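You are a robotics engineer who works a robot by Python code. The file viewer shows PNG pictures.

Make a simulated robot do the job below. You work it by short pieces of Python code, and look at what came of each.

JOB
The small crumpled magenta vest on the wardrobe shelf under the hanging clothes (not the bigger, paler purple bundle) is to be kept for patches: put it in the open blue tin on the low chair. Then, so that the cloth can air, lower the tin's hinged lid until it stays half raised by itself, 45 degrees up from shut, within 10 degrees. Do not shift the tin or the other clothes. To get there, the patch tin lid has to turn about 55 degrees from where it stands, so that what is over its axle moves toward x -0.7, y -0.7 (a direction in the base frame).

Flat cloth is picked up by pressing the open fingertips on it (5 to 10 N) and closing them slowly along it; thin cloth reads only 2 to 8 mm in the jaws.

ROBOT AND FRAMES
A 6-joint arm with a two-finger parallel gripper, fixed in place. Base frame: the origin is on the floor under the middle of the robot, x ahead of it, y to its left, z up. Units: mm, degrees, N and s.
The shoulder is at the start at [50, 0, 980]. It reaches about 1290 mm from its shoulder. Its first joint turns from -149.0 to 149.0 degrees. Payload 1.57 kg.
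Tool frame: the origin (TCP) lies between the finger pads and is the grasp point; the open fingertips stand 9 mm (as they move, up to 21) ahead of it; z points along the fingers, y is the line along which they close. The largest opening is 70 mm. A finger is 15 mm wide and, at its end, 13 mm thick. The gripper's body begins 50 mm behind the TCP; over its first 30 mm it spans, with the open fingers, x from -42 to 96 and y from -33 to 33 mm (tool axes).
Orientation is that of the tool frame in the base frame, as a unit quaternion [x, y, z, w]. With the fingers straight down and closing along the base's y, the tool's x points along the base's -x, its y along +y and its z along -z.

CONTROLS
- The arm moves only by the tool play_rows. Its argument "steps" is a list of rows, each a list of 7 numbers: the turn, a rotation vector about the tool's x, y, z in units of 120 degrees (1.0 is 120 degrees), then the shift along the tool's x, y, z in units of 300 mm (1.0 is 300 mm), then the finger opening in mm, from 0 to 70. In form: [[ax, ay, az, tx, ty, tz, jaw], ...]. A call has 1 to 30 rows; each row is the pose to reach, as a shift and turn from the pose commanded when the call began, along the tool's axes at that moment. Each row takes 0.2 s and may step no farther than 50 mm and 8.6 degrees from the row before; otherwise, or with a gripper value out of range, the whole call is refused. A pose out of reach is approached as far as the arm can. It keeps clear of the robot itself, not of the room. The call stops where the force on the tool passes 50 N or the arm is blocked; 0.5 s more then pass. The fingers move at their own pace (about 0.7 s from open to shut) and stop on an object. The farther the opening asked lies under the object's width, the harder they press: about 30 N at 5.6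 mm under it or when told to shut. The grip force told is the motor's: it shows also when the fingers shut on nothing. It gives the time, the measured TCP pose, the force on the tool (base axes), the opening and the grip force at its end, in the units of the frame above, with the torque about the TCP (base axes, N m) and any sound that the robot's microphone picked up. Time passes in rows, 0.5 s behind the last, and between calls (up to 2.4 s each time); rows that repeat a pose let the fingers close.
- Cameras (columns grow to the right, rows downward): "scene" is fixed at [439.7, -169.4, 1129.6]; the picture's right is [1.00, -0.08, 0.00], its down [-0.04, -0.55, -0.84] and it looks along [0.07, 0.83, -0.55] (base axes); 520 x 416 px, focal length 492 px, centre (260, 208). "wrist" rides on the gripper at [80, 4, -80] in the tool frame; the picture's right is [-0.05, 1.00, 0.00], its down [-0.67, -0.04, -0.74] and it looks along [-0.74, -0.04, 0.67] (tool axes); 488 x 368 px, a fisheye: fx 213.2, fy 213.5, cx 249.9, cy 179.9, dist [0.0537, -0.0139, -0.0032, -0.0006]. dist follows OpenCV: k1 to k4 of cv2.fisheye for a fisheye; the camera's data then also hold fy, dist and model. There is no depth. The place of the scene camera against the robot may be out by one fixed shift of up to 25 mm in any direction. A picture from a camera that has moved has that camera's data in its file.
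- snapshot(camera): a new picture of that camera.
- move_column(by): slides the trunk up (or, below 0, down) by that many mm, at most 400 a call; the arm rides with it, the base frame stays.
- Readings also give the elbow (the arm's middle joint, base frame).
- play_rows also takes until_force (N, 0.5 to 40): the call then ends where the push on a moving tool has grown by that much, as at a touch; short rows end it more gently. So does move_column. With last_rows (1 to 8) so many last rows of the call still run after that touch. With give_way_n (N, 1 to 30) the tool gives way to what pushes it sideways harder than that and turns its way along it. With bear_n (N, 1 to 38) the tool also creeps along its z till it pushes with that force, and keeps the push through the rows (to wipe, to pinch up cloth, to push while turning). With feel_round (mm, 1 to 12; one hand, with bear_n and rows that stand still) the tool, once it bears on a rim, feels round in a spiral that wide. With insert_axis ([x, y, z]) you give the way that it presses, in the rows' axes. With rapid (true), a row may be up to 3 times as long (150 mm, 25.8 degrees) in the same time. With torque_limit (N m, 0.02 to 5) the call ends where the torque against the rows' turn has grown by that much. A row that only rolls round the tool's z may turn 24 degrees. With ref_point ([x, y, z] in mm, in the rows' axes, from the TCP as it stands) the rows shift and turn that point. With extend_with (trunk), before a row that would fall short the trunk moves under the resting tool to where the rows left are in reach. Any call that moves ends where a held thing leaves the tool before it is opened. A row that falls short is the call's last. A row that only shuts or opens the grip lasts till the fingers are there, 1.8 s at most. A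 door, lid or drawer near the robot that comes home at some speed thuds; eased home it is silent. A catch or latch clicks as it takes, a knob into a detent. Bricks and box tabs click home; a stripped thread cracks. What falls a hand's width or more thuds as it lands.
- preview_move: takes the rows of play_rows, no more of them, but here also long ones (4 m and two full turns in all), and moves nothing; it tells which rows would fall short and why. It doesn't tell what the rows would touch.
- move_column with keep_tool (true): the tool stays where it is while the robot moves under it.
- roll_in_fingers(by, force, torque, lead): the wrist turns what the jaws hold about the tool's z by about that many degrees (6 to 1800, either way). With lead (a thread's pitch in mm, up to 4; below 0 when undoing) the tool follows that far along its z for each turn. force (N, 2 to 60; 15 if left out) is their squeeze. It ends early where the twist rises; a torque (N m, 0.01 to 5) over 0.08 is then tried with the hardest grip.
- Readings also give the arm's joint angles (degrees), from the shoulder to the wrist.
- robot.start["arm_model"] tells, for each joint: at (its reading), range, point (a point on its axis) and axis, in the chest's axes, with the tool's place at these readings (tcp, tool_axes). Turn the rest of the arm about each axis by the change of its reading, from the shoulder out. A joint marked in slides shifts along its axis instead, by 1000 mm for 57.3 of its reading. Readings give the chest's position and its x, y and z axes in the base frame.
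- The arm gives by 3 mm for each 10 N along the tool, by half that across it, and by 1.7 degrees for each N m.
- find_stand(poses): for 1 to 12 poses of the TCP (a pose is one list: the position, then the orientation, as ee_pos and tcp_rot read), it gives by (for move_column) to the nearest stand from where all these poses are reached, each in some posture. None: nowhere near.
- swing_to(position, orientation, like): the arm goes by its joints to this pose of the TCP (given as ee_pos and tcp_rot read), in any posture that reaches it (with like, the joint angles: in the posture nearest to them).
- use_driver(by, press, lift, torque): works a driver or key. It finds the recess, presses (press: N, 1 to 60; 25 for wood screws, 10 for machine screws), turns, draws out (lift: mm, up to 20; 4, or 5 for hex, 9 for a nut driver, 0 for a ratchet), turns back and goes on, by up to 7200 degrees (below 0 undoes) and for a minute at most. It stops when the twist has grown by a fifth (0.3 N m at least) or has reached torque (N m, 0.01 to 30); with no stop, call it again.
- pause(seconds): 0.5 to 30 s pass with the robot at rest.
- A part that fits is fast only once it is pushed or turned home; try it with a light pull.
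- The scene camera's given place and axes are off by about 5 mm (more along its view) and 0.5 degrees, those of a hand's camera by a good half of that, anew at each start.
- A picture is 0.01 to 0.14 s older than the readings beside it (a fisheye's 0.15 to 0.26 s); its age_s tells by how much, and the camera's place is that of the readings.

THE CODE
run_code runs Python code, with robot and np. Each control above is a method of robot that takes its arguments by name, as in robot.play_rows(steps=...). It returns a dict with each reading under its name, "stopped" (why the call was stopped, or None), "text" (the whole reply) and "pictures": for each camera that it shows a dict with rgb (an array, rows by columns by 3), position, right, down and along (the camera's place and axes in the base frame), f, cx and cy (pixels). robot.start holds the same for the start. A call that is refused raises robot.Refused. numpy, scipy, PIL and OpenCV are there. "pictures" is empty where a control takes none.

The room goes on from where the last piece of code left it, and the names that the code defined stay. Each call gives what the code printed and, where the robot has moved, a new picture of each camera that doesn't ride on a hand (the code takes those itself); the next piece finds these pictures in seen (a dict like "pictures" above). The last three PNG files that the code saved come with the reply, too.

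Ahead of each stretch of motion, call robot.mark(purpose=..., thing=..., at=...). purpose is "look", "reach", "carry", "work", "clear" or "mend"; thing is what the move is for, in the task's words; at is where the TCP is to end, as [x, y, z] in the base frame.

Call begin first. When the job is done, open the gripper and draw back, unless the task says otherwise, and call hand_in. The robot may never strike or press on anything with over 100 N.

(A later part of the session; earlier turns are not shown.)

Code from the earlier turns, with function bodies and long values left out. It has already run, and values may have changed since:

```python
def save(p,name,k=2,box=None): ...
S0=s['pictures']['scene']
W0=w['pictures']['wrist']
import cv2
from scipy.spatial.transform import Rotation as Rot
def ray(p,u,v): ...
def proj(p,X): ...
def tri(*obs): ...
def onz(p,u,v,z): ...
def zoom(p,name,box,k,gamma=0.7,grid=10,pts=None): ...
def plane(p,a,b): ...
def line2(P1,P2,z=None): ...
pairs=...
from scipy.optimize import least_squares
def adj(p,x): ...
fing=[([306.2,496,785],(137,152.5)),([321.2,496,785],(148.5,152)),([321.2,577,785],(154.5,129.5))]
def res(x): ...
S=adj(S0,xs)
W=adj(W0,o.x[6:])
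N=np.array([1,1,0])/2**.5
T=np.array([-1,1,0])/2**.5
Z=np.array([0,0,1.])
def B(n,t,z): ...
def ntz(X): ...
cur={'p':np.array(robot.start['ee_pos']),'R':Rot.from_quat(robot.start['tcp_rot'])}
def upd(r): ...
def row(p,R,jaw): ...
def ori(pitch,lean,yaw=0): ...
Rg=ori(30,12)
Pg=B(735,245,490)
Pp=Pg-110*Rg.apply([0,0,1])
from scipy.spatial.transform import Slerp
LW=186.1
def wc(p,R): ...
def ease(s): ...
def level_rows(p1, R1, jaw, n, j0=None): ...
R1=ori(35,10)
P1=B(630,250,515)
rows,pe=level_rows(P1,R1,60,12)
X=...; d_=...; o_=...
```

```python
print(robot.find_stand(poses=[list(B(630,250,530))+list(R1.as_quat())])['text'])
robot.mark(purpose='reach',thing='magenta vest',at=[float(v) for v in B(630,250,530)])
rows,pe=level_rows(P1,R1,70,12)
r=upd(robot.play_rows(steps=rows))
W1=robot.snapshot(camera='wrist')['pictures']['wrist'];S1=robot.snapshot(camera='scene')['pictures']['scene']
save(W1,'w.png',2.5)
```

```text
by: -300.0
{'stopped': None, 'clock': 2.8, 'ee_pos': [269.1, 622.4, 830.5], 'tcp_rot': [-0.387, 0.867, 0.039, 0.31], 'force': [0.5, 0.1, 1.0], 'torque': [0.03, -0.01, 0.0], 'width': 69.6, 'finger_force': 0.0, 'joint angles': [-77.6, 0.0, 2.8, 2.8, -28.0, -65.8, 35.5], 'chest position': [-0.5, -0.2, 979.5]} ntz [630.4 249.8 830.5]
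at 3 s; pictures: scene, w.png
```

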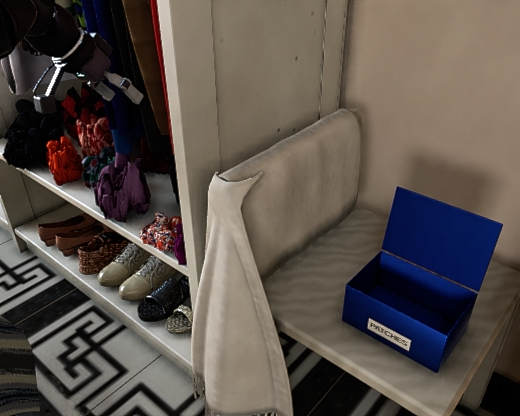

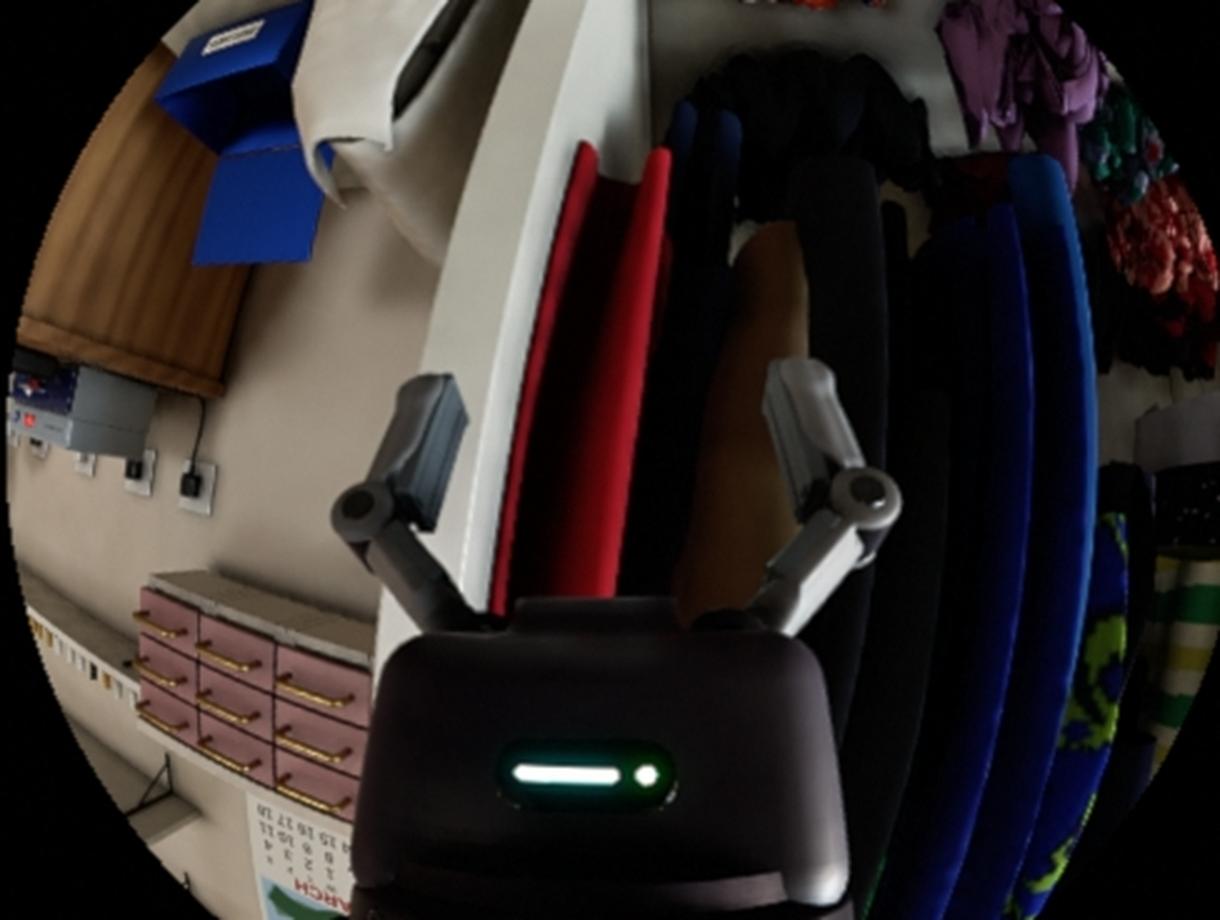

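```python
r=upd(robot.move_column(by=-300))
W2=robot.snapshot(camera='wrist')['pictures']['wrist'];S2=robot.snapshot(camera='scene')['pictures']['scene']
save(W2,'w.png',2.5)
zoom(W2,'a.png',(170,50,350,200),7,0.6)
```

```text
{'stopped': None, 'clock': 6.6, 'ee_pos': [268.5, 623.4, 530.4], 'tcp_rot': [-0.388, 0.867, 0.037, 0.31], 'force': [0.0, 0.5, 0.5], 'torque': [-0.04, 0.0, 0.01], 'width': 69.6, 'finger_force': 0.1, 'joint angles': [-77.6, 0.0, 2.8, 2.8, -28.2, -66.0, 35.6], 'chest position': [-0.3, -0.5, 680.8]} ntz [630.7 251.  530.4]
at 7 s; pictures: scene, w.png, a.png
```

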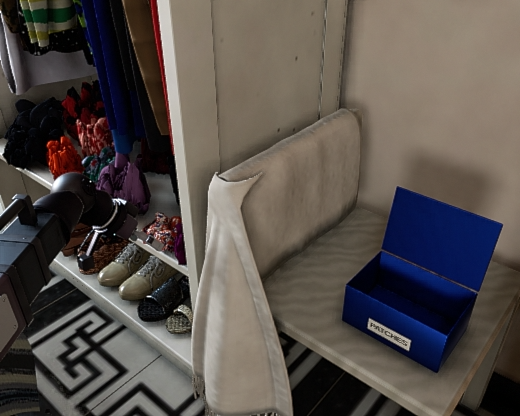

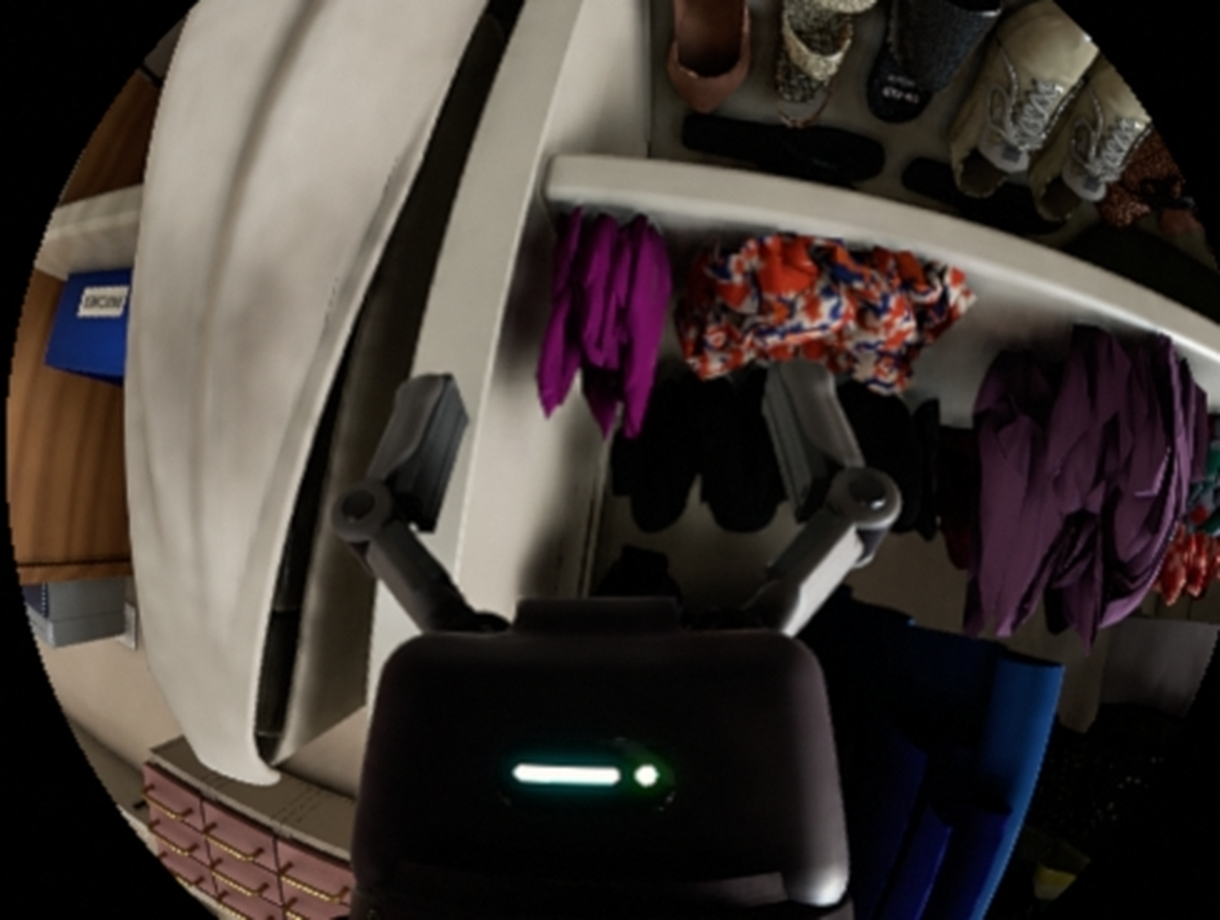

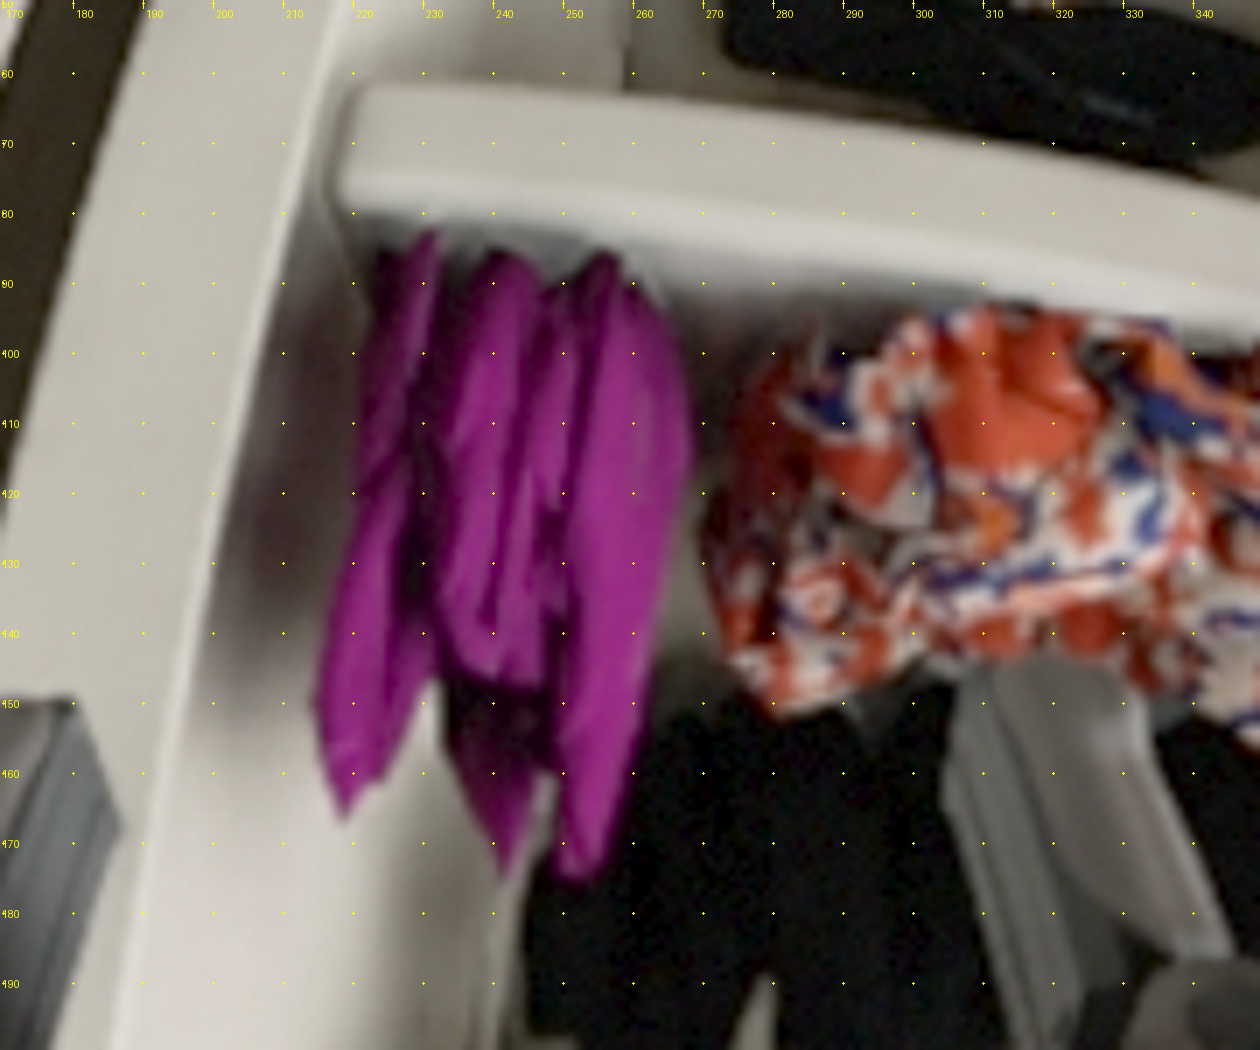

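```python
zoom(W1,'a.png',(50,0,170,120),9,0.6)
for nm,P in(('W0',W0),('W2',W2)):
    print(nm,ntz(P['position']))
print('corner',ntz(tri((W2,217.5,77),(W0,296,49))[0]),tri((W2,217.5,77),(W0,296,49))[1])
def onn(p,u,v,n):
    o,d=ray(p,u,v);return o+d*(n-o@N)/(d@N)
print('panel edge',[ntz(onn(W2,u,v,684)) for u,v in((217,52),(204,110),(186,198))])
print('shelf edge',[ntz(onn(W2,u,v,684)) for u,v in((218,77),(280,81),(340,94))])
for n in(700,720,740,760):
    print(n,[ntz(onn(W2,u,v,n))[1:] for u,v in((218.5,167),(214.5,150),(221,110),(241.5,175),(252,175.5),(262,145),(268,113),(270,125),(280,152),(310,140))])
for uv in((218.5,167),(241.5,175),(252,175.5),(240,147)):
    print(uv,[(n,proj(W0,onn(W2,*uv,n)),proj(S,onn(W2,*uv,n))) for n in(700,720,740,760)])
```

```text
W0 [551.4 221.6 874.4]
W2 [518.  259.2 548.3]
corner [687.2 205.5 439.4] [0.0, 0.0]
panel edge [array([684. , 199.8, 411.8]), array([684. , 201.2, 475.8]), array([684. , 200.2, 552.1])]
shelf edge [array([684. , 207. , 441.4]), array([684. , 262.9, 439.2]), array([684. , 318.3, 442. ])]
700 [array([219.4, 521.1]), array([213.1, 506.3]), array([212. , 467.3]), array([240.6, 525.3]), array([249.6, 524.4]), array([254.4, 496.3]), array([255.9, 465. ]), array([259.1, 476.6]), array([271. , 500.4]), array([296.6, 485.2])]
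720 [array([215. , 518.1]), array([208.1, 501.7]), array([206.9, 458.4]), array([238.5, 522.7]), array([248.6, 521.8]), array([253.9, 490.6]), array([255.5, 455.9]), array([259.1, 468.7]), array([272.3, 495.1]), array([300.7, 478.3])]
740 [array([210.6, 515.1]), array([203. , 497.1]), array([201.7, 449.5]), array([236.5, 520.2]), array([247.5, 519.2]), array([253.4, 484.9]), array([255.1, 446.7]), array([259.1, 460.8]), array([273.6, 489.8]), array([304.9, 471.3])]
760 [array([206.3, 512.1]), array([198. , 492.5]), array([196.5, 440.6]), array([234.4, 517.7]), array([246.5, 516.6]), array([252.9, 479.2]), array([254.8, 437.6]), array([259.1, 453. ]), array([274.9, 484.6]), array([309. , 464.4])]
(218.5, 167) [(700, array([315.9,  60.9]), array([182.6, 233.5])), (720, array([320.7,  70.1]), array([191.4, 231.1])), (740, array([325. ,  78.8]), array([200. , 228.7])), (760, array([329. ,  87.1]), array([208.3, 226.4]))]
(241.5, 175) [(700, array([326.2,  53.6]), array([175.5, 228. ])), (720, array([331.9,  62.4]), array([183.5, 225.1])), (740, array([337.1,  70.9]), array([191.3, 222.2])), (760, array([341.9,  78.9]), array([198.9, 219.4]))]
(252, 175.5) [(700, array([330.2,  50. ]), array([172.6, 226.7])), (720, array([336.2,  58.6]), array([180.3, 223.7])), (740, array([341.7,  66.8]), array([187.8, 220.7])), (760, array([346.8,  74.6]), array([195. , 217.8]))]
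(240, 147) [(700, array([319.8,  51.6]), array([178.3, 238.5])), (720, array([324.7,  59.7]), array([186.5, 236.6])), (740, array([329.2,  67.4]), array([194.4, 234.7])), (760, array([333.4,  74.6]), array([202.2, 232.9]))]
at 7 s; pictures: a.png
```

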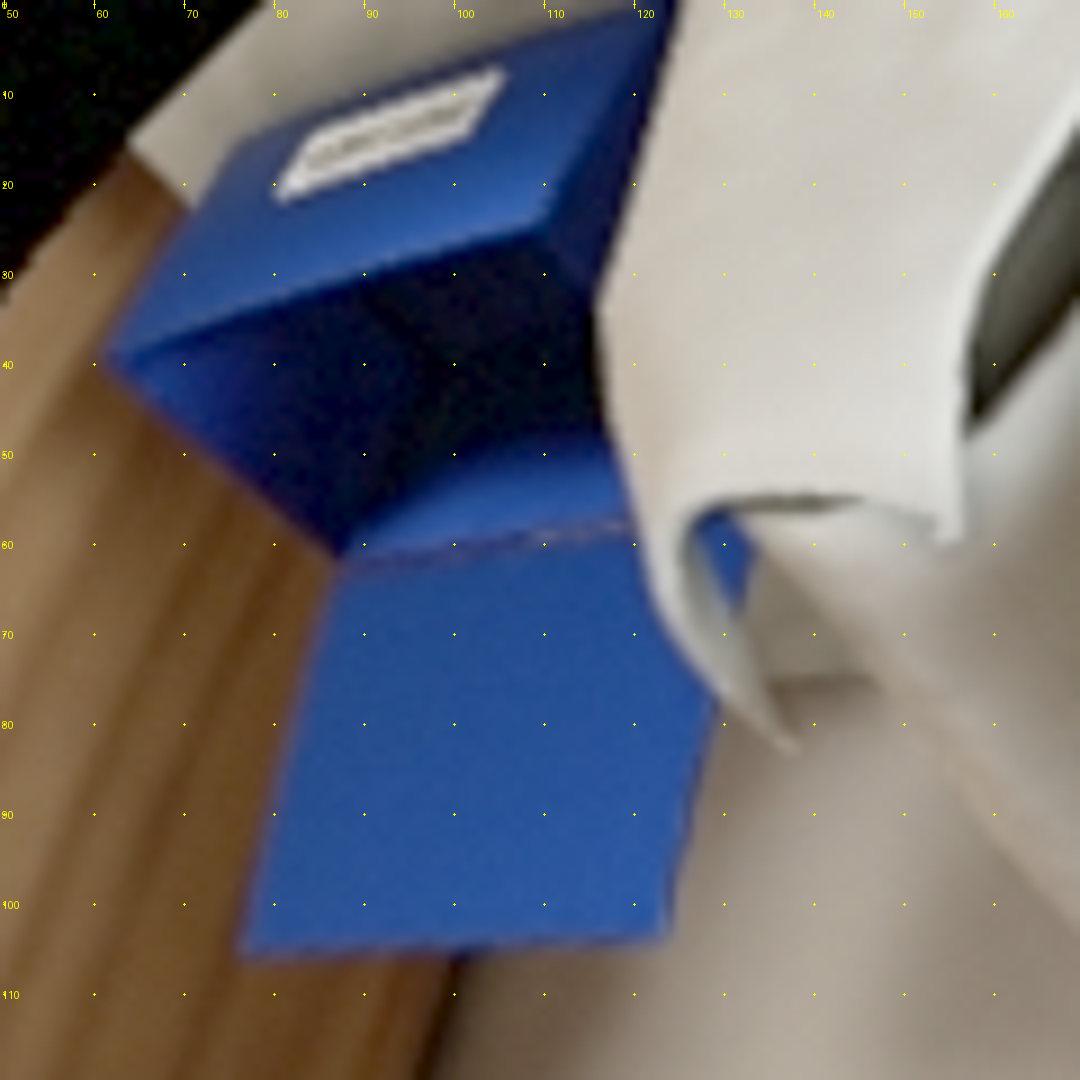

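```python
def wadj(p,x):
    q=dict(p);M=np.array([p['right'],p['down'],p['along']]).T
    q['position']=p['position']+M@x[:3];M2=M@Rot.from_rotvec(np.radians(x[3:6])).as_matrix()
    q['right'],q['down'],q['along']=M2.T;return q
views={'S':S0,'W0':W0,'W1':W1,'W2':W2}
obs={k:{'S':a,'W0':b} for k,(a,b) in pairs.items()}
for k,uv in dict(FRt=(61.5,39),FLt=(110,25),BRt=(87.5,61.5),FRb=(76,15.5),scarf=(156,59.5),scarf2=(138.5,83),lab1=(101.5,14.5),lab2=(80.5,22)).items():obs[k]['W1']=uv
obs['lidL']={'S':(396.5,185.5),'W1':(123.5,103.5)};obs['lidR']={'S':(502.5,223.5),'W1':(76.5,105.5)}
obs['FRt']['W2']=(18.5,146)
obs['corner']={'W0':(296,49),'W2':(217.5,77)}
obs['peak']={'W0':(338,59),'W2':(252,175.5),'S':(179.5,223)}
ks=list(obs)
def cams(x):return {k:(adj(p,x[:6]) if k=='S' else wadj(p,x[6:12])) for k,p in views.items()}
X0=[tri(*[((S if v=='S' else views[v]),*uv) for v,uv in obs[k].items()])[0] for k in ks]
R00=Rot.from_quat([0,1,0,0]);P00=np.array([313.7,541.6,794.1])
def res(x):
    C=cams(x);r=[];P=x[12:].reshape(-1,3)
    for k,X in zip(ks,P):
        for v,uv in obs[k].items():r+=list((proj(C[v],X)-uv)/0.7)
    for X,uv in fing:r+=list((proj(C['S'],X)-uv)/1.5)
    def fy(uv):
        o_,d_=ray(C['W0'],*uv);return R00.inv().apply(o_+d_*((306.2-o_[0])/d_[0])-P00)
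    a,b=fy((145,204)),fy((346,196));r+=[(a[1]+b[1])/1,(a[2]-b[2])/1]
    a,b=fy((179,150)),fy((309,144));r+=[(a[1]+b[1])/1.5,(a[2]+b[2]-18)/3]
    # panel edge vertical, shelf edge level
    E=[line2(plane(C['S'],(158,0),(187,270)),plane(C[v],*e))[0] for v,e in(('W0',((273,22),(345,138))),('W2',((217,52),(186,198))))]
    r+=list((E[0]-E[1])[:2]/2)
    r+=list(x[:3]/15)+list(x[3:6]/.4)+list(x[6:9]/2.5)+list(x[9:12]/.3)
    return np.array(r)
o=least_squares(res,np.r_[np.zeros(12),np.ravel(X0)],loss='soft_l1');print(o.x[:12],np.abs(res(o.x)).max())
xs=o.x[:6];xw=o.x[6:12];C=cams(o.x);S=C['S']
PT=dict(zip(ks,o.x[12:].reshape(-1,3)))
for k in ks:print(k,ntz(PT[k]))
V=C['W2']
print('edge',ntz(line2(plane(S,(158,0),(187,270)),plane(V,(217,52),(186,198)))[0]))
for n in(700,720,740):
    print(n,[ntz(onn(V,u,v,n))[1:] for u,v in((218.5,167),(214.5,150),(221,110),(241.5,175),(252,175.5),(262,145),(268,113),(270,125),(280,152),(310,140))])
for z in(440,470,500,520):
    print(z,[ntz(onz(C['W0'],u,v,z))[:2] for u,v in((302,44),(314,39),(338,58),(336,71),(318,68),(304,55),(327,30),(345,62))])
```

```text
[ -4.8  -4.8 -14.9   0.1   0.4  -0.1   3.6   2.8 -10.7  -0.1  -0.3  -0.3] 4.299259804130299
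FLt [ 787.3 -115.5  520. ]
FRt [ 781.9 -302.7  523.1]
BRt [ 911.5 -303.1  520.1]
FLb [ 781.7 -118.5  435.4]
FRb [ 785.5 -303.7  432.6]
lab1 [ 783.8 -167.9  474.5]
lab2 [ 783.7 -250.4  474.6]
BLt [ 908.5 -118.8  523.9]
scarf [706.8 117.1 700.5]
scarf2 [761.6  57.5 700.9]
lidL [ 940.  -114.7  654.4]
lidR [ 937.5 -304.4  655.4]
corner [684.8 206.5 438.4]
peak [720.5 252.1 524.1]
edge [684.9 199.6 500.1]
700 [array([220.7, 523.4]), array([214. , 507.9]), array([212.7, 466.6]), array([243.1, 527.7]), array([252.7, 526.8]), array([257.6, 497.1]), array([258.9, 464.1]), array([262.4, 476.3]), array([275.1, 501.3]), array([302. , 485.2])]
720 [array([216.2, 520.5]), array([208.9, 503.3]), array([207.3, 457.8]), array([241. , 525.2]), array([251.5, 524.2]), array([257. , 491.4]), array([258.4, 455. ]), array([262.3, 468.4]), array([276.3, 496.1]), array([306. , 478.3])]
740 [array([211.8, 517.5]), array([203.7, 498.8]), array([202., 449.]), array([238.8, 522.8]), array([250.4, 521.6]), array([256.4, 485.8]), array([257.9, 445.9]), array([262.1, 460.6]), array([277.4, 490.8]), array([310. , 471.4])]
440 [array([686.8, 225.7]), array([695.4, 250.7]), array([761. , 263.7]), array([782.1, 242.5]), array([749.6, 216.4]), array([707.1, 213.1]), array([698.5, 283. ]), array([778.6, 270.6])]
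470 [array([677.5, 225.9]), array([685.5, 249.2]), array([746.8, 261.3]), array([766.4, 241.5]), array([736.1, 217.3]), array([696.5, 214.1]), array([688.5, 279.3]), array([763.2, 267.7])]
500 [array([668.3, 226.1]), array([675.7, 247.7]), array([732.5, 259. ]), array([750.7, 240.6]), array([722.6, 218.1]), array([685.9, 215.2]), array([678.4, 275.6]), array([747.7, 264.9])]
520 [array([662.1, 226.2]), array([669.1, 246.7]), array([723. , 257.4]), array([740.2, 240. ]), array([713.6, 218.6]), array([678.8, 215.9]), array([671.7, 273.2]), array([737.4, 263. ])]
at 7 s; pictures: none, as the robot has not moved
```

```python
def snap():
    return wadj(robot.snapshot(camera='wrist')['pictures']['wrist'],xw),adj(robot.snapshot(camera='scene')['pictures']['scene'],xs)
robot.mark(purpose='reach',thing='magenta vest',at=[float(v) for v in B(716,242,500)])
rows,pe=level_rows(B(668,242.5,530),R1,54,4)
r=upd(robot.play_rows(steps=rows))
W3,S3=snap()
zoom(W3,'a.png',(160,40,340,220),6,0.6,pts=[B(685,200,z) for z in range(440,560,20)])
```

```text
{'stopped': None, 'clock': 7.8, 'ee_pos': [300.8, 643.3, 528.7], 'tcp_rot': [-0.389, 0.867, 0.037, 0.309], 'force': [-0.2, 0.5, -0.1], 'torque': [-0.02, -0.02, 0.01], 'width': 53.4, 'finger_force': 0.1, 'joint angles': [-75.0, 0.0, 3.6, 3.6, -27.0, -64.8, 32.9], 'chest position': [-0.3, -0.4, 680.9]} ntz [667.6 242.2 528.7]
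at 8 s; pictures: scene, a.png
```

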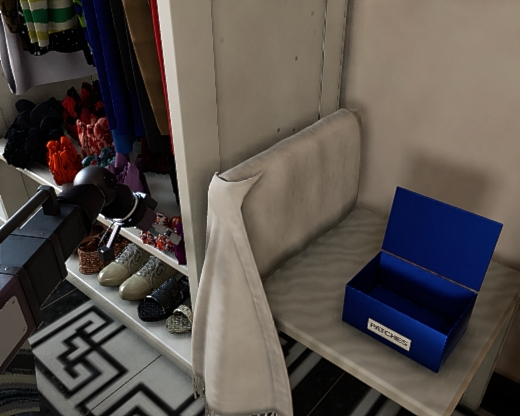

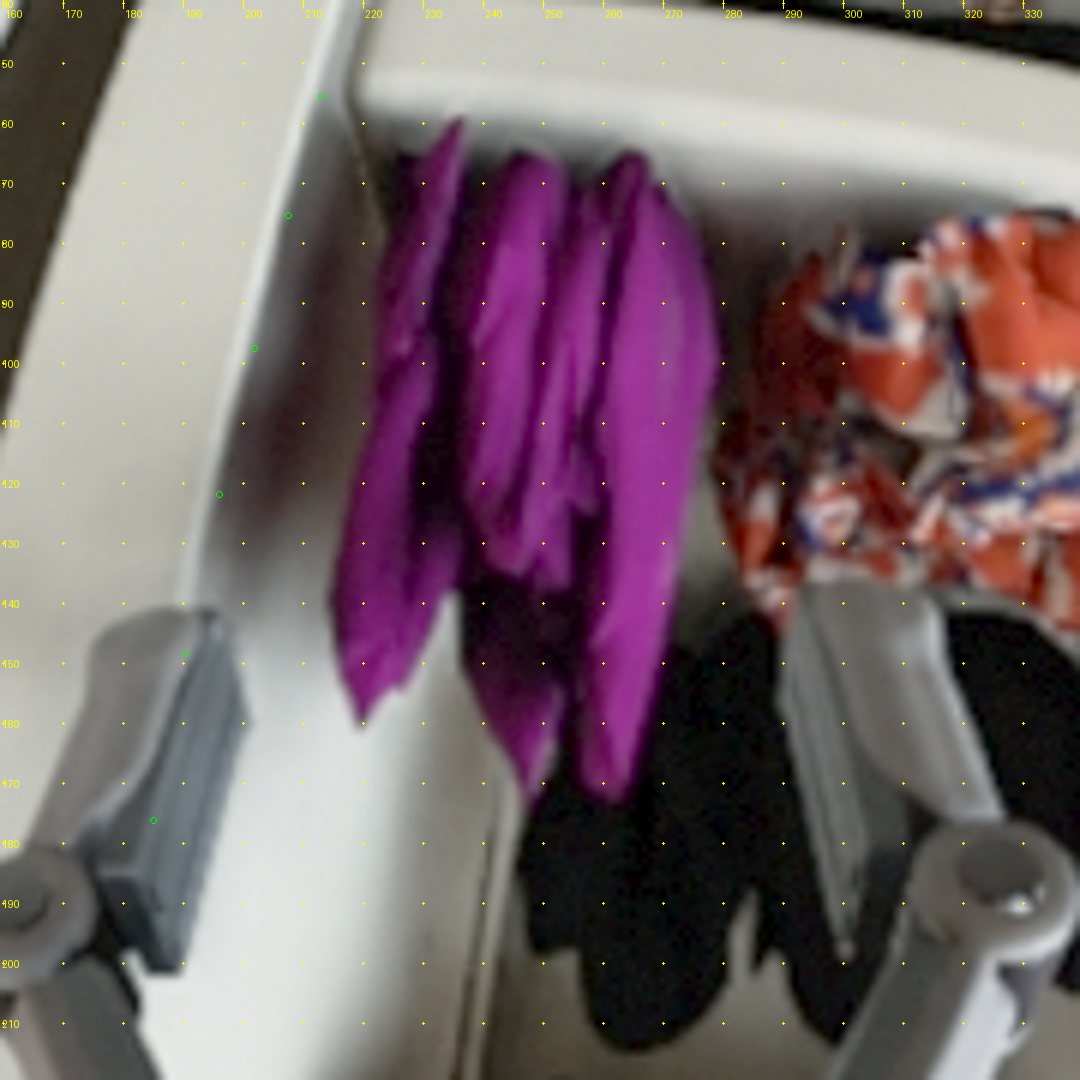

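```python
def ontool(p,u,v,x=7.5):
    o_,d_=ray(p,u,v);ax=cur['R'].apply([1,0,0]);return o_+d_*((x-(o_-cur['p'])@ax)/(d_@ax))
for uv in((174,148),(195,141),(165,179),(149,190),(293,137),(315,141),(339,188)):
    X=ontool(W3,*uv);print(uv,ntz(X),cur['R'].inv().apply(X-cur['p']))
print('edge',[ntz(onn(W3,u,v,685)) for u,v in((216,45),(200,100),(191,138))])
for nm,a,b in(('rpeak',(218.5,167),(219.5,160.5)),('mpeak',(241.5,175),(247.5,173.5)),('lpeak',(252,175.5),(260.5,173)),('foot',(231.5,82.5),(236.5,59)),('rbulge',(214.5,150),(214.5,140)),('lbulge',(268,113),(279,98)),('floral',(280,152),(289,145))):
    X,e=tri((V,*a),(W3,*b));print(nm,ntz(X),e)
```

```text
(174, 148) [666.7 196.  525. ] [  7.5 -44.8   9.1]
(195, 141) [669.9 207.8 518.2] [  7.5 -32.   14.7]
(165, 179) [651.8 201.4 545.8] [  7.5 -43.1 -17. ]
(149, 190) [647.5 195.2 553.1] [  7.5 -50.5 -24.5]
(293, 137) [669.7 268.1 507.6] [ 7.5 29.2 14.5]
(315, 141) [667.2 281.5 508.8] [ 7.5 42.2 10.2]
(339, 188) [646.  291.4 537.8] [  7.5  46.9 -26.8]
edge [array([685. , 199.9, 428.3]), array([685. , 199. , 482.2]), array([685. , 198.8, 512.4])]
rpeak [691.9 221.7 524.6] [0.8, 0.8]
mpeak [785.3 234.3 517.7] [0.7, 0.7]
lpeak [754.5 249.7 520. ] [0.2, 0.2]
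foot [680.6 221.5 445.9] [0.5, 0.5]
rbulge [692.8 215.  509.7] [0.8, 0.8]
lbulge [722.  258.  453.9] [0.5, 0.5]
floral [806.6 280.5 472.5] [1.3, 1.3]
at 8 s; pictures: none, as the robot has not moved
```

```python
p0=cur['p'].copy();tg=B(716,243.5,529)
rows=[row(p0+(tg-p0)*s+T*(0.9 if s<.3 else 0.4 if s<.9 else 0),cur['R'],54) for s in(.25,.5,.75,1)]
r=upd(robot.play_rows(steps=rows,until_force=5))
W4,S4=snap()
zoom(W4,'a.png',(140,0,360,220),5,0.6,grid=20)
```

```text
{'stopped': None, 'clock': 10.1, 'ee_pos': [335.6, 679.5, 529.5], 'tcp_rot': [-0.389, 0.867, 0.037, 0.309], 'force': [-1.2, 1.3, 0.2], 'torque': [0.02, 0.01, -0.02], 'width': 53.4, 'finger_force': 0.0, 'joint angles': [-73.0, 0.0, 4.9, 4.9, -26.2, -63.9, 31.0], 'chest position': [-0.3, -0.4, 680.9]} ntz [717.8 243.2 529.5]
at 10 s; pictures: scene, a.png
```

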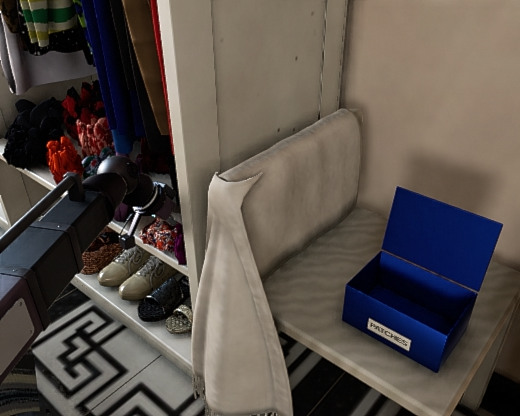

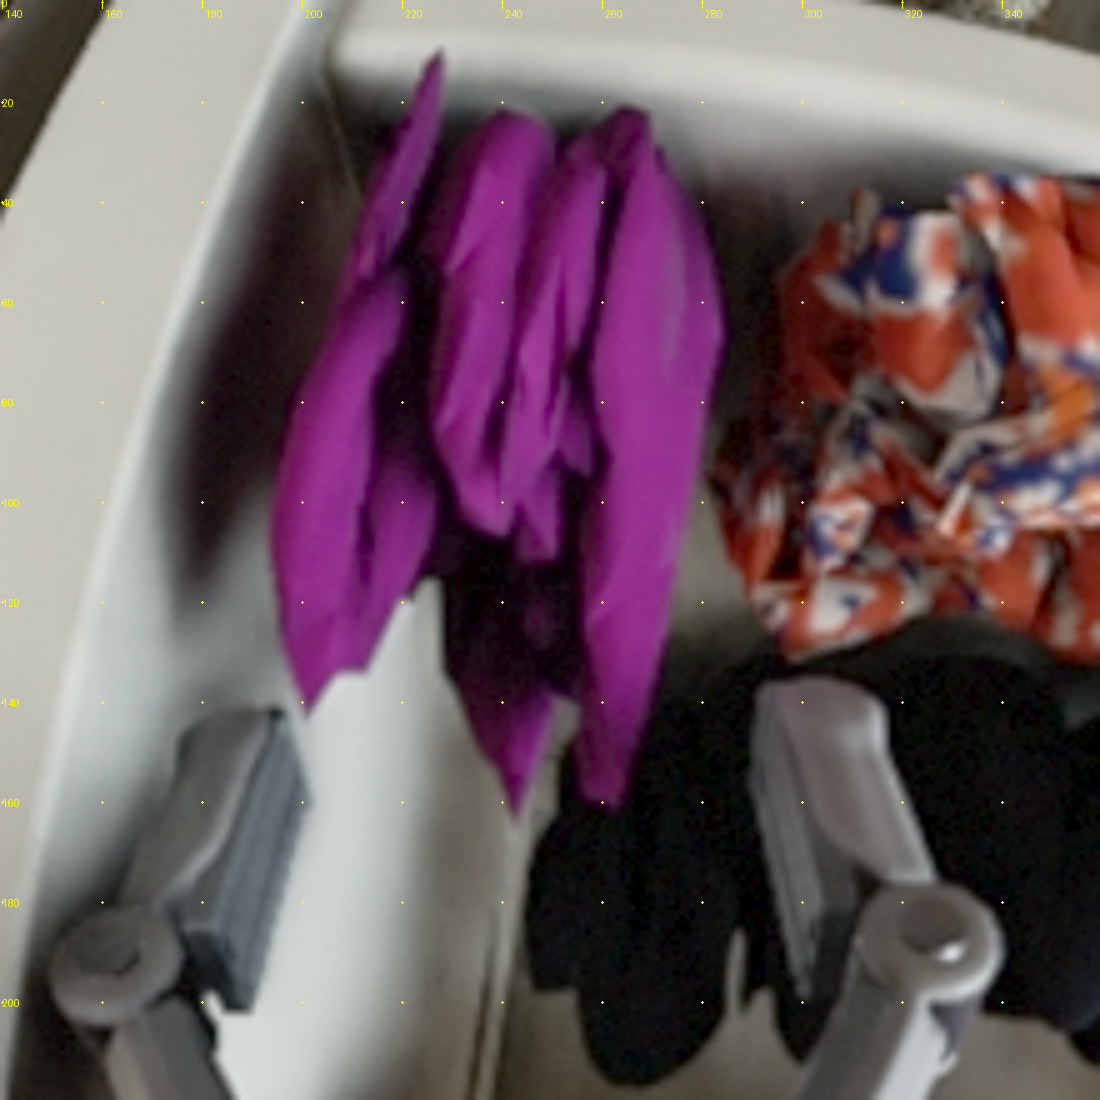

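```python
for nm,a,b,c in(('rpeak',(218.5,167),(219.5,160.5),(201,143)),('mpeak',(241.5,175),(247.5,173.5),(243,164)),('lpeak',(252,175.5),(260.5,173),(259,160.5)),('foot',(231.5,82.5),(236.5,59),(227.5,9.5)),('rbulge',(214.5,150),(214.5,140),(194,105)),('lbulge',(268,113),(279,98),(284,66)),('floral',(280,152),(289,145),(299,131)),('fl2',(286,135),(297,126),(307,105)),('mid',(240,147),(244,135),(238,106))):
    X,e=tri((V,*a),(W3,*b),(W4,*c));print(nm,ntz(X),e)
```

```text
rpeak [709.5 217.6 521.9] [0.9, 0.8, 0.4]
mpeak [782.8 234.7 518. ] [0.7, 0.7, 0.5]
lpeak [738.  250.4 522.2] [0.3, 0.6, 0.3]
foot [683.6 221.1 443.8] [0.4, 0.8, 0.6]
rbulge [683.3 218.  511.7] [0.4, 1.4, 1.1]
lbulge [724.9 258.4 452.5] [0.3, 0.9, 0.8]
floral [774.5 278.9 481.9] [0.6, 2.5, 1.9]
fl2 [761.4 282.9 462.5] [0.6, 1.4, 0.8]
mid [701.3 236.  501. ] [1.5, 1.9, 0.4]
at 10 s; pictures: none, as the robot has not moved
```

```python
r=upd(robot.move_column(by=-30,until_force=5))
W5,S5=snap()
zoom(W5,'a.png',(140,20,360,240),5,0.6,grid=20)
```

```text
{'stopped': None, 'clock': 12.5, 'ee_pos': [334.6, 678.4, 499.6], 'tcp_rot': [-0.387, 0.868, 0.037, 0.31], 'force': [-0.6, 0.2, 0.1], 'torque': [0.01, -0.01, 0.01], 'width': 53.4, 'finger_force': 0.0, 'joint angles': [-73.0, 0.0, 4.9, 4.9, -26.2, -63.8, 31.0], 'chest position': [0.6, 0.2, 650.5]} ntz [716.3 243.1 499.6]
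at 13 s; pictures: scene, a.png
```

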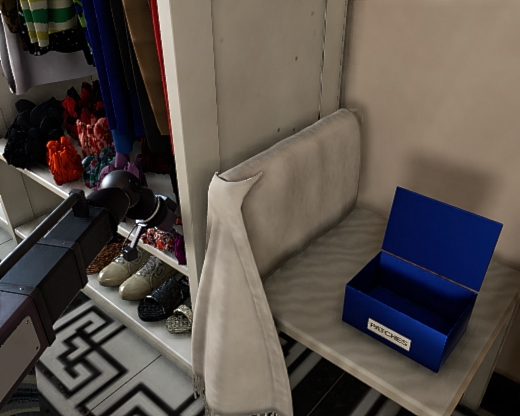

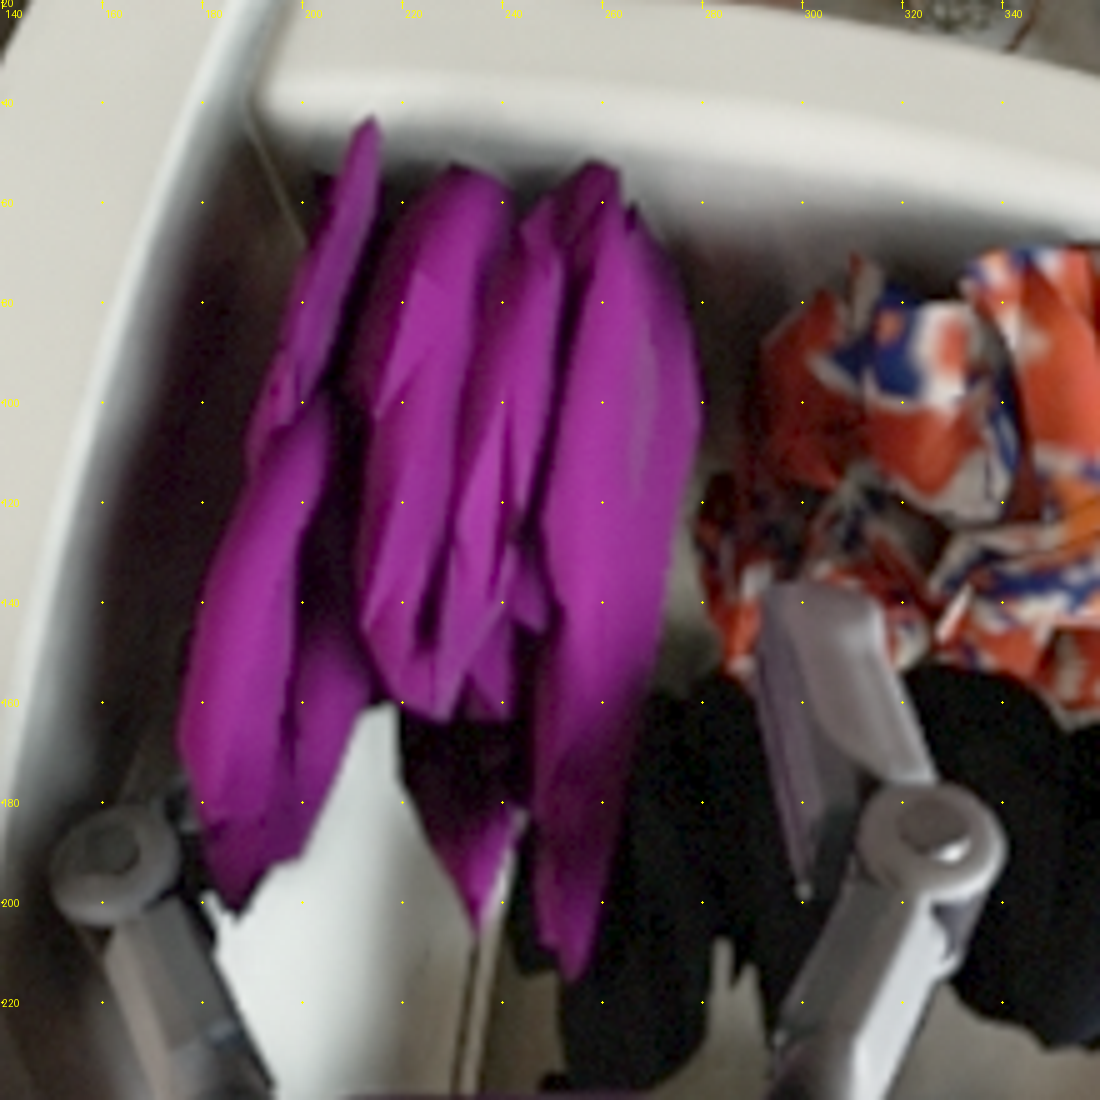

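```python
p0=cur['p'].copy();R0=cur['R']
rows=[row(p0-T*d,R0,j) for d,j in((2.5,48),(5,42),(6,34),(6,0))]
r=upd(robot.play_rows(steps=rows))
W6,S6=snap()
zoom(W6,'a.png',(140,20,360,240),5,0.6,grid=20)
```

```text
{'stopped': None, 'clock': 14.2, 'ee_pos': [337.3, 671.5, 501.2], 'tcp_rot': [-0.389, 0.867, 0.038, 0.307], 'force': [-4.1, -1.5, 10.3], 'torque': [-0.11, 0.01, -0.04], 'width': 22.5, 'finger_force': 24.1, 'joint angles': [-72.5, 0.0, 4.8, 4.8, -25.7, -63.7, 30.3], 'chest position': [0.3, -0.2, 650.6]} ntz [713.3 236.3 501.2]
at 14 s; pictures: scene, a.png
```

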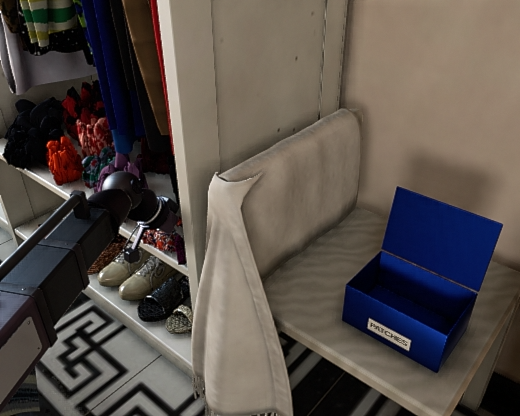

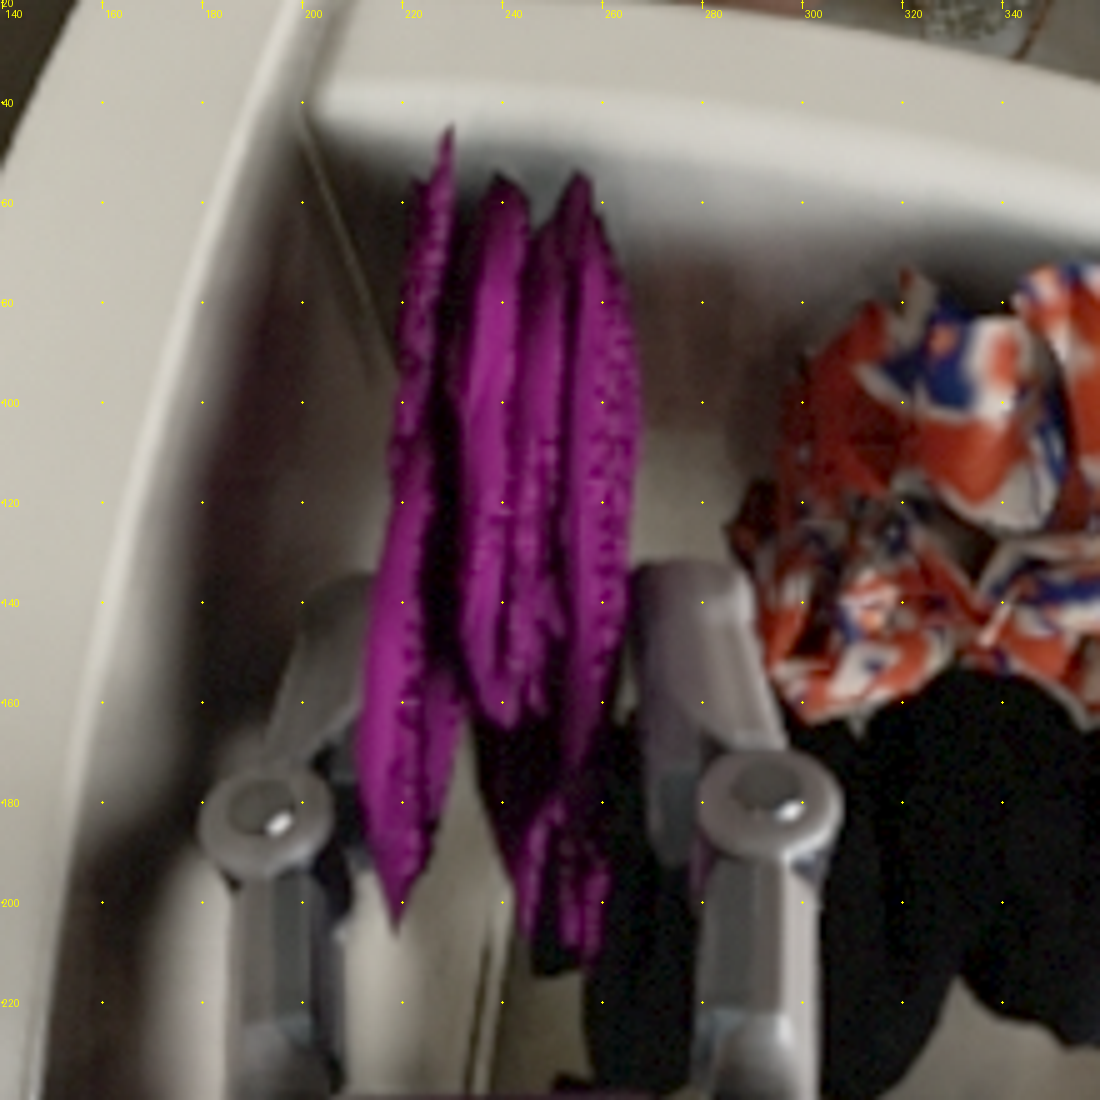

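```python
robot.mark(purpose='carry',thing='magenta vest',at=[float(v) for v in B(845,-195,512)])
r=upd(robot.move_column(by=30))
rows,pe=level_rows(B(590,250,530),cur['R'],0,6)
r=upd(robot.play_rows(steps=rows))
W7,S7=snap();save(W7,'w.png',2.5)
from matplotlib.path import Path
```

```text
{'stopped': None, 'clock': 15.2, 'ee_pos': [338.4, 673.3, 529.0], 'tcp_rot': [-0.389, 0.868, 0.038, 0.306], 'force': [0.1, 0.1, 0.0], 'torque': [0.01, -0.03, 0.01], 'width': 20.2, 'finger_force': 27.7, 'joint angles': [-72.4, 0.0, 4.8, 4.8, -25.4, -63.8, 30.1], 'chest position': [-0.4, 0.4, 682.3]} ntz [715.4 236.8 529. ]
{'stopped': None, 'clock': 16.7, 'ee_pos': [242.3, 593.7, 531.1], 'tcp_rot': [-0.389, 0.868, 0.038, 0.306], 'force': [0.1, -0.4, -0.6], 'torque': [0.02, 0.01, -0.01], 'width': 20.2, 'finger_force': 28.1, 'joint angles': [-79.6, 0.0, 1.9, 1.9, -28.4, -67.1, 37.2], 'chest position': [-0.5, 0.8, 680.2]} ntz [591.1 248.5 531.1]
Traceback (most recent call last):
  File "code19", line 7, in <module>
    from matplotlib.path import Path
ModuleNotFoundError: No module named 'matplotlib'
at 17 s; pictures: scene, w.png
```

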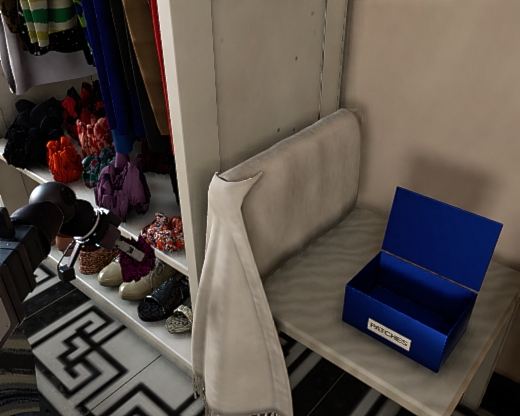

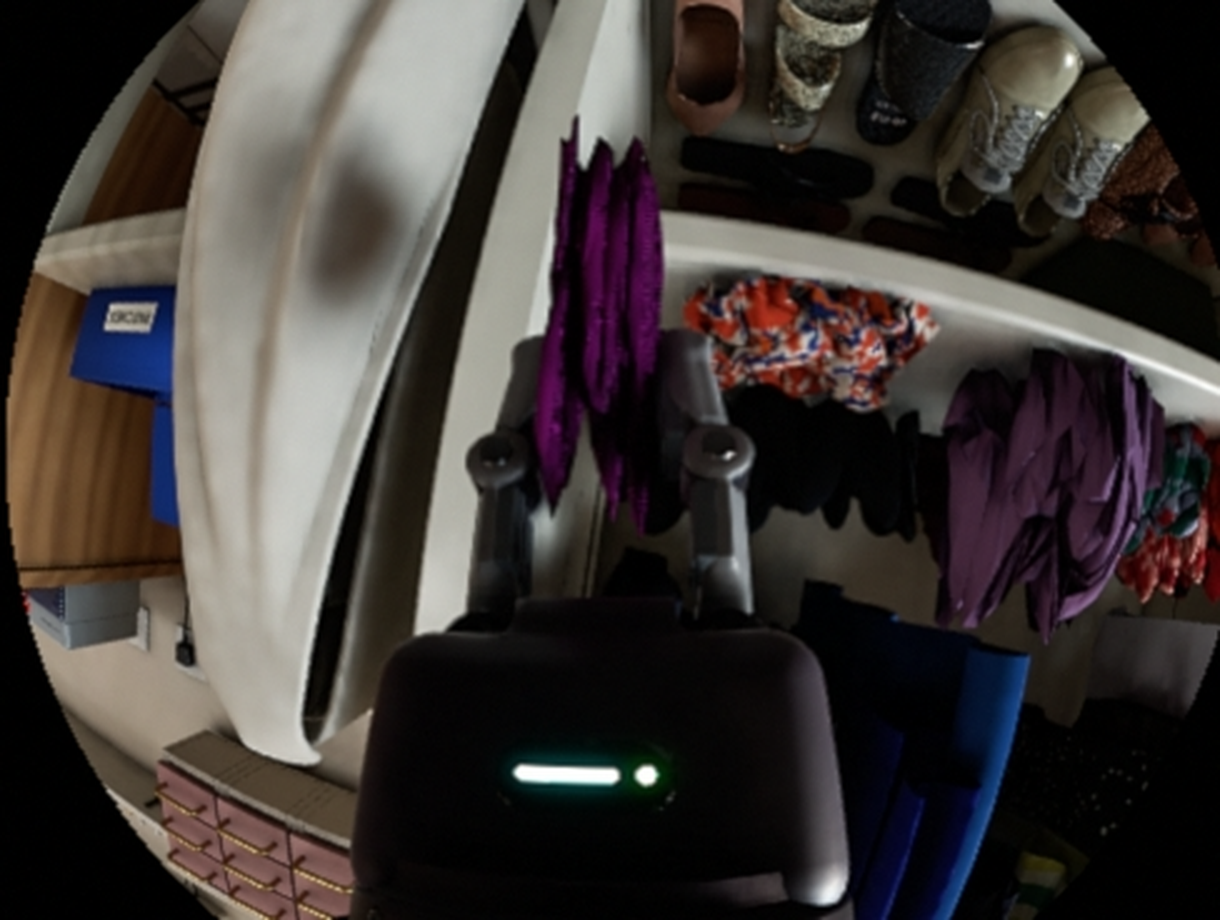

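```python
def projN(p,X):
    d=X-p['position'];x,y,z=d@p['right'],d@p['down'],d@p['along']
    if p.get('model')=='fisheye':
        r=np.hypot(x,y);t=np.arctan2(r,z);k=p['dist'];td=t*(1+k[0]*t**2+k[1]*t**4+k[2]*t**6+k[3]*t**8)
        return np.c_[p['cx']+p['f']*td*x/r,p['cy']+p['fy']*td*y/r]
    return np.c_[p['cx']+p['f']*x/z,p['cy']+p['f']*y/z]
polys=[(S,[(540,430),(660,430),(610,510),(690,810),(735,1040),(735,1200),(490,1200),(480,900),(497,720),(522,470)]),
(C['W0'],[(615,70),(680,130),(695,250),(690,380),(715,430),(700,525),(640,485),(590,425),(550,290),(542,150),(555,95)]),
(W7,[(300,-150),(570,-150),(525,0),(440,230),(340,510),(310,660),(322,765),(240,745),(190,620),(175,450),(178,270),(205,100),(245,0)])]
g=np.array(np.meshgrid(np.arange(500,800,4),np.arange(-50,220,4),np.arange(400,740,40))).reshape(3,-1).T
X=g[:,:1]*N+g[:,1:2]*T+g[:,2:]*Z;ok=np.ones(len(X),bool)
for p,pl in polys:
    m=np.zeros((1600,1600),np.uint8);cv2.fillPoly(m,[np.array(pl)+200],1)
    uv=np.clip((projN(p,X)*2.5+200).astype(int),0,1599);ok&=m[uv[:,1],uv[:,0]]>0
for z in np.unique(g[:,2]):
    q=g[ok&(g[:,2]==z)]
    if len(q):print(z,q.min(0),q.max(0),'at min n',q[q[:,0].argmin()])
zoom(S7,'a.png',(40,170,220,320),6,0.6,grid=20)
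```

```text
400 [588 -46 400] [784 154 400] at min n [588  74 400]
440 [596 -30 440] [776 150 440] at min n [596  74 440]
480 [604 -18 480] [764 146 480] at min n [604  74 480]
520 [616  -6 520] [760 138 520] at min n [616  78 520]
560 [624   6 560] [748 130 560] at min n [624  78 560]
600 [636  22 600] [740 126 600] at min n [636  82 600]
640 [648  34 640] [744 118 640] at min n [648  82 640]
680 [660  46 680] [760 114 680] at min n [660  90 680]
at 17 s; pictures: a.png
```

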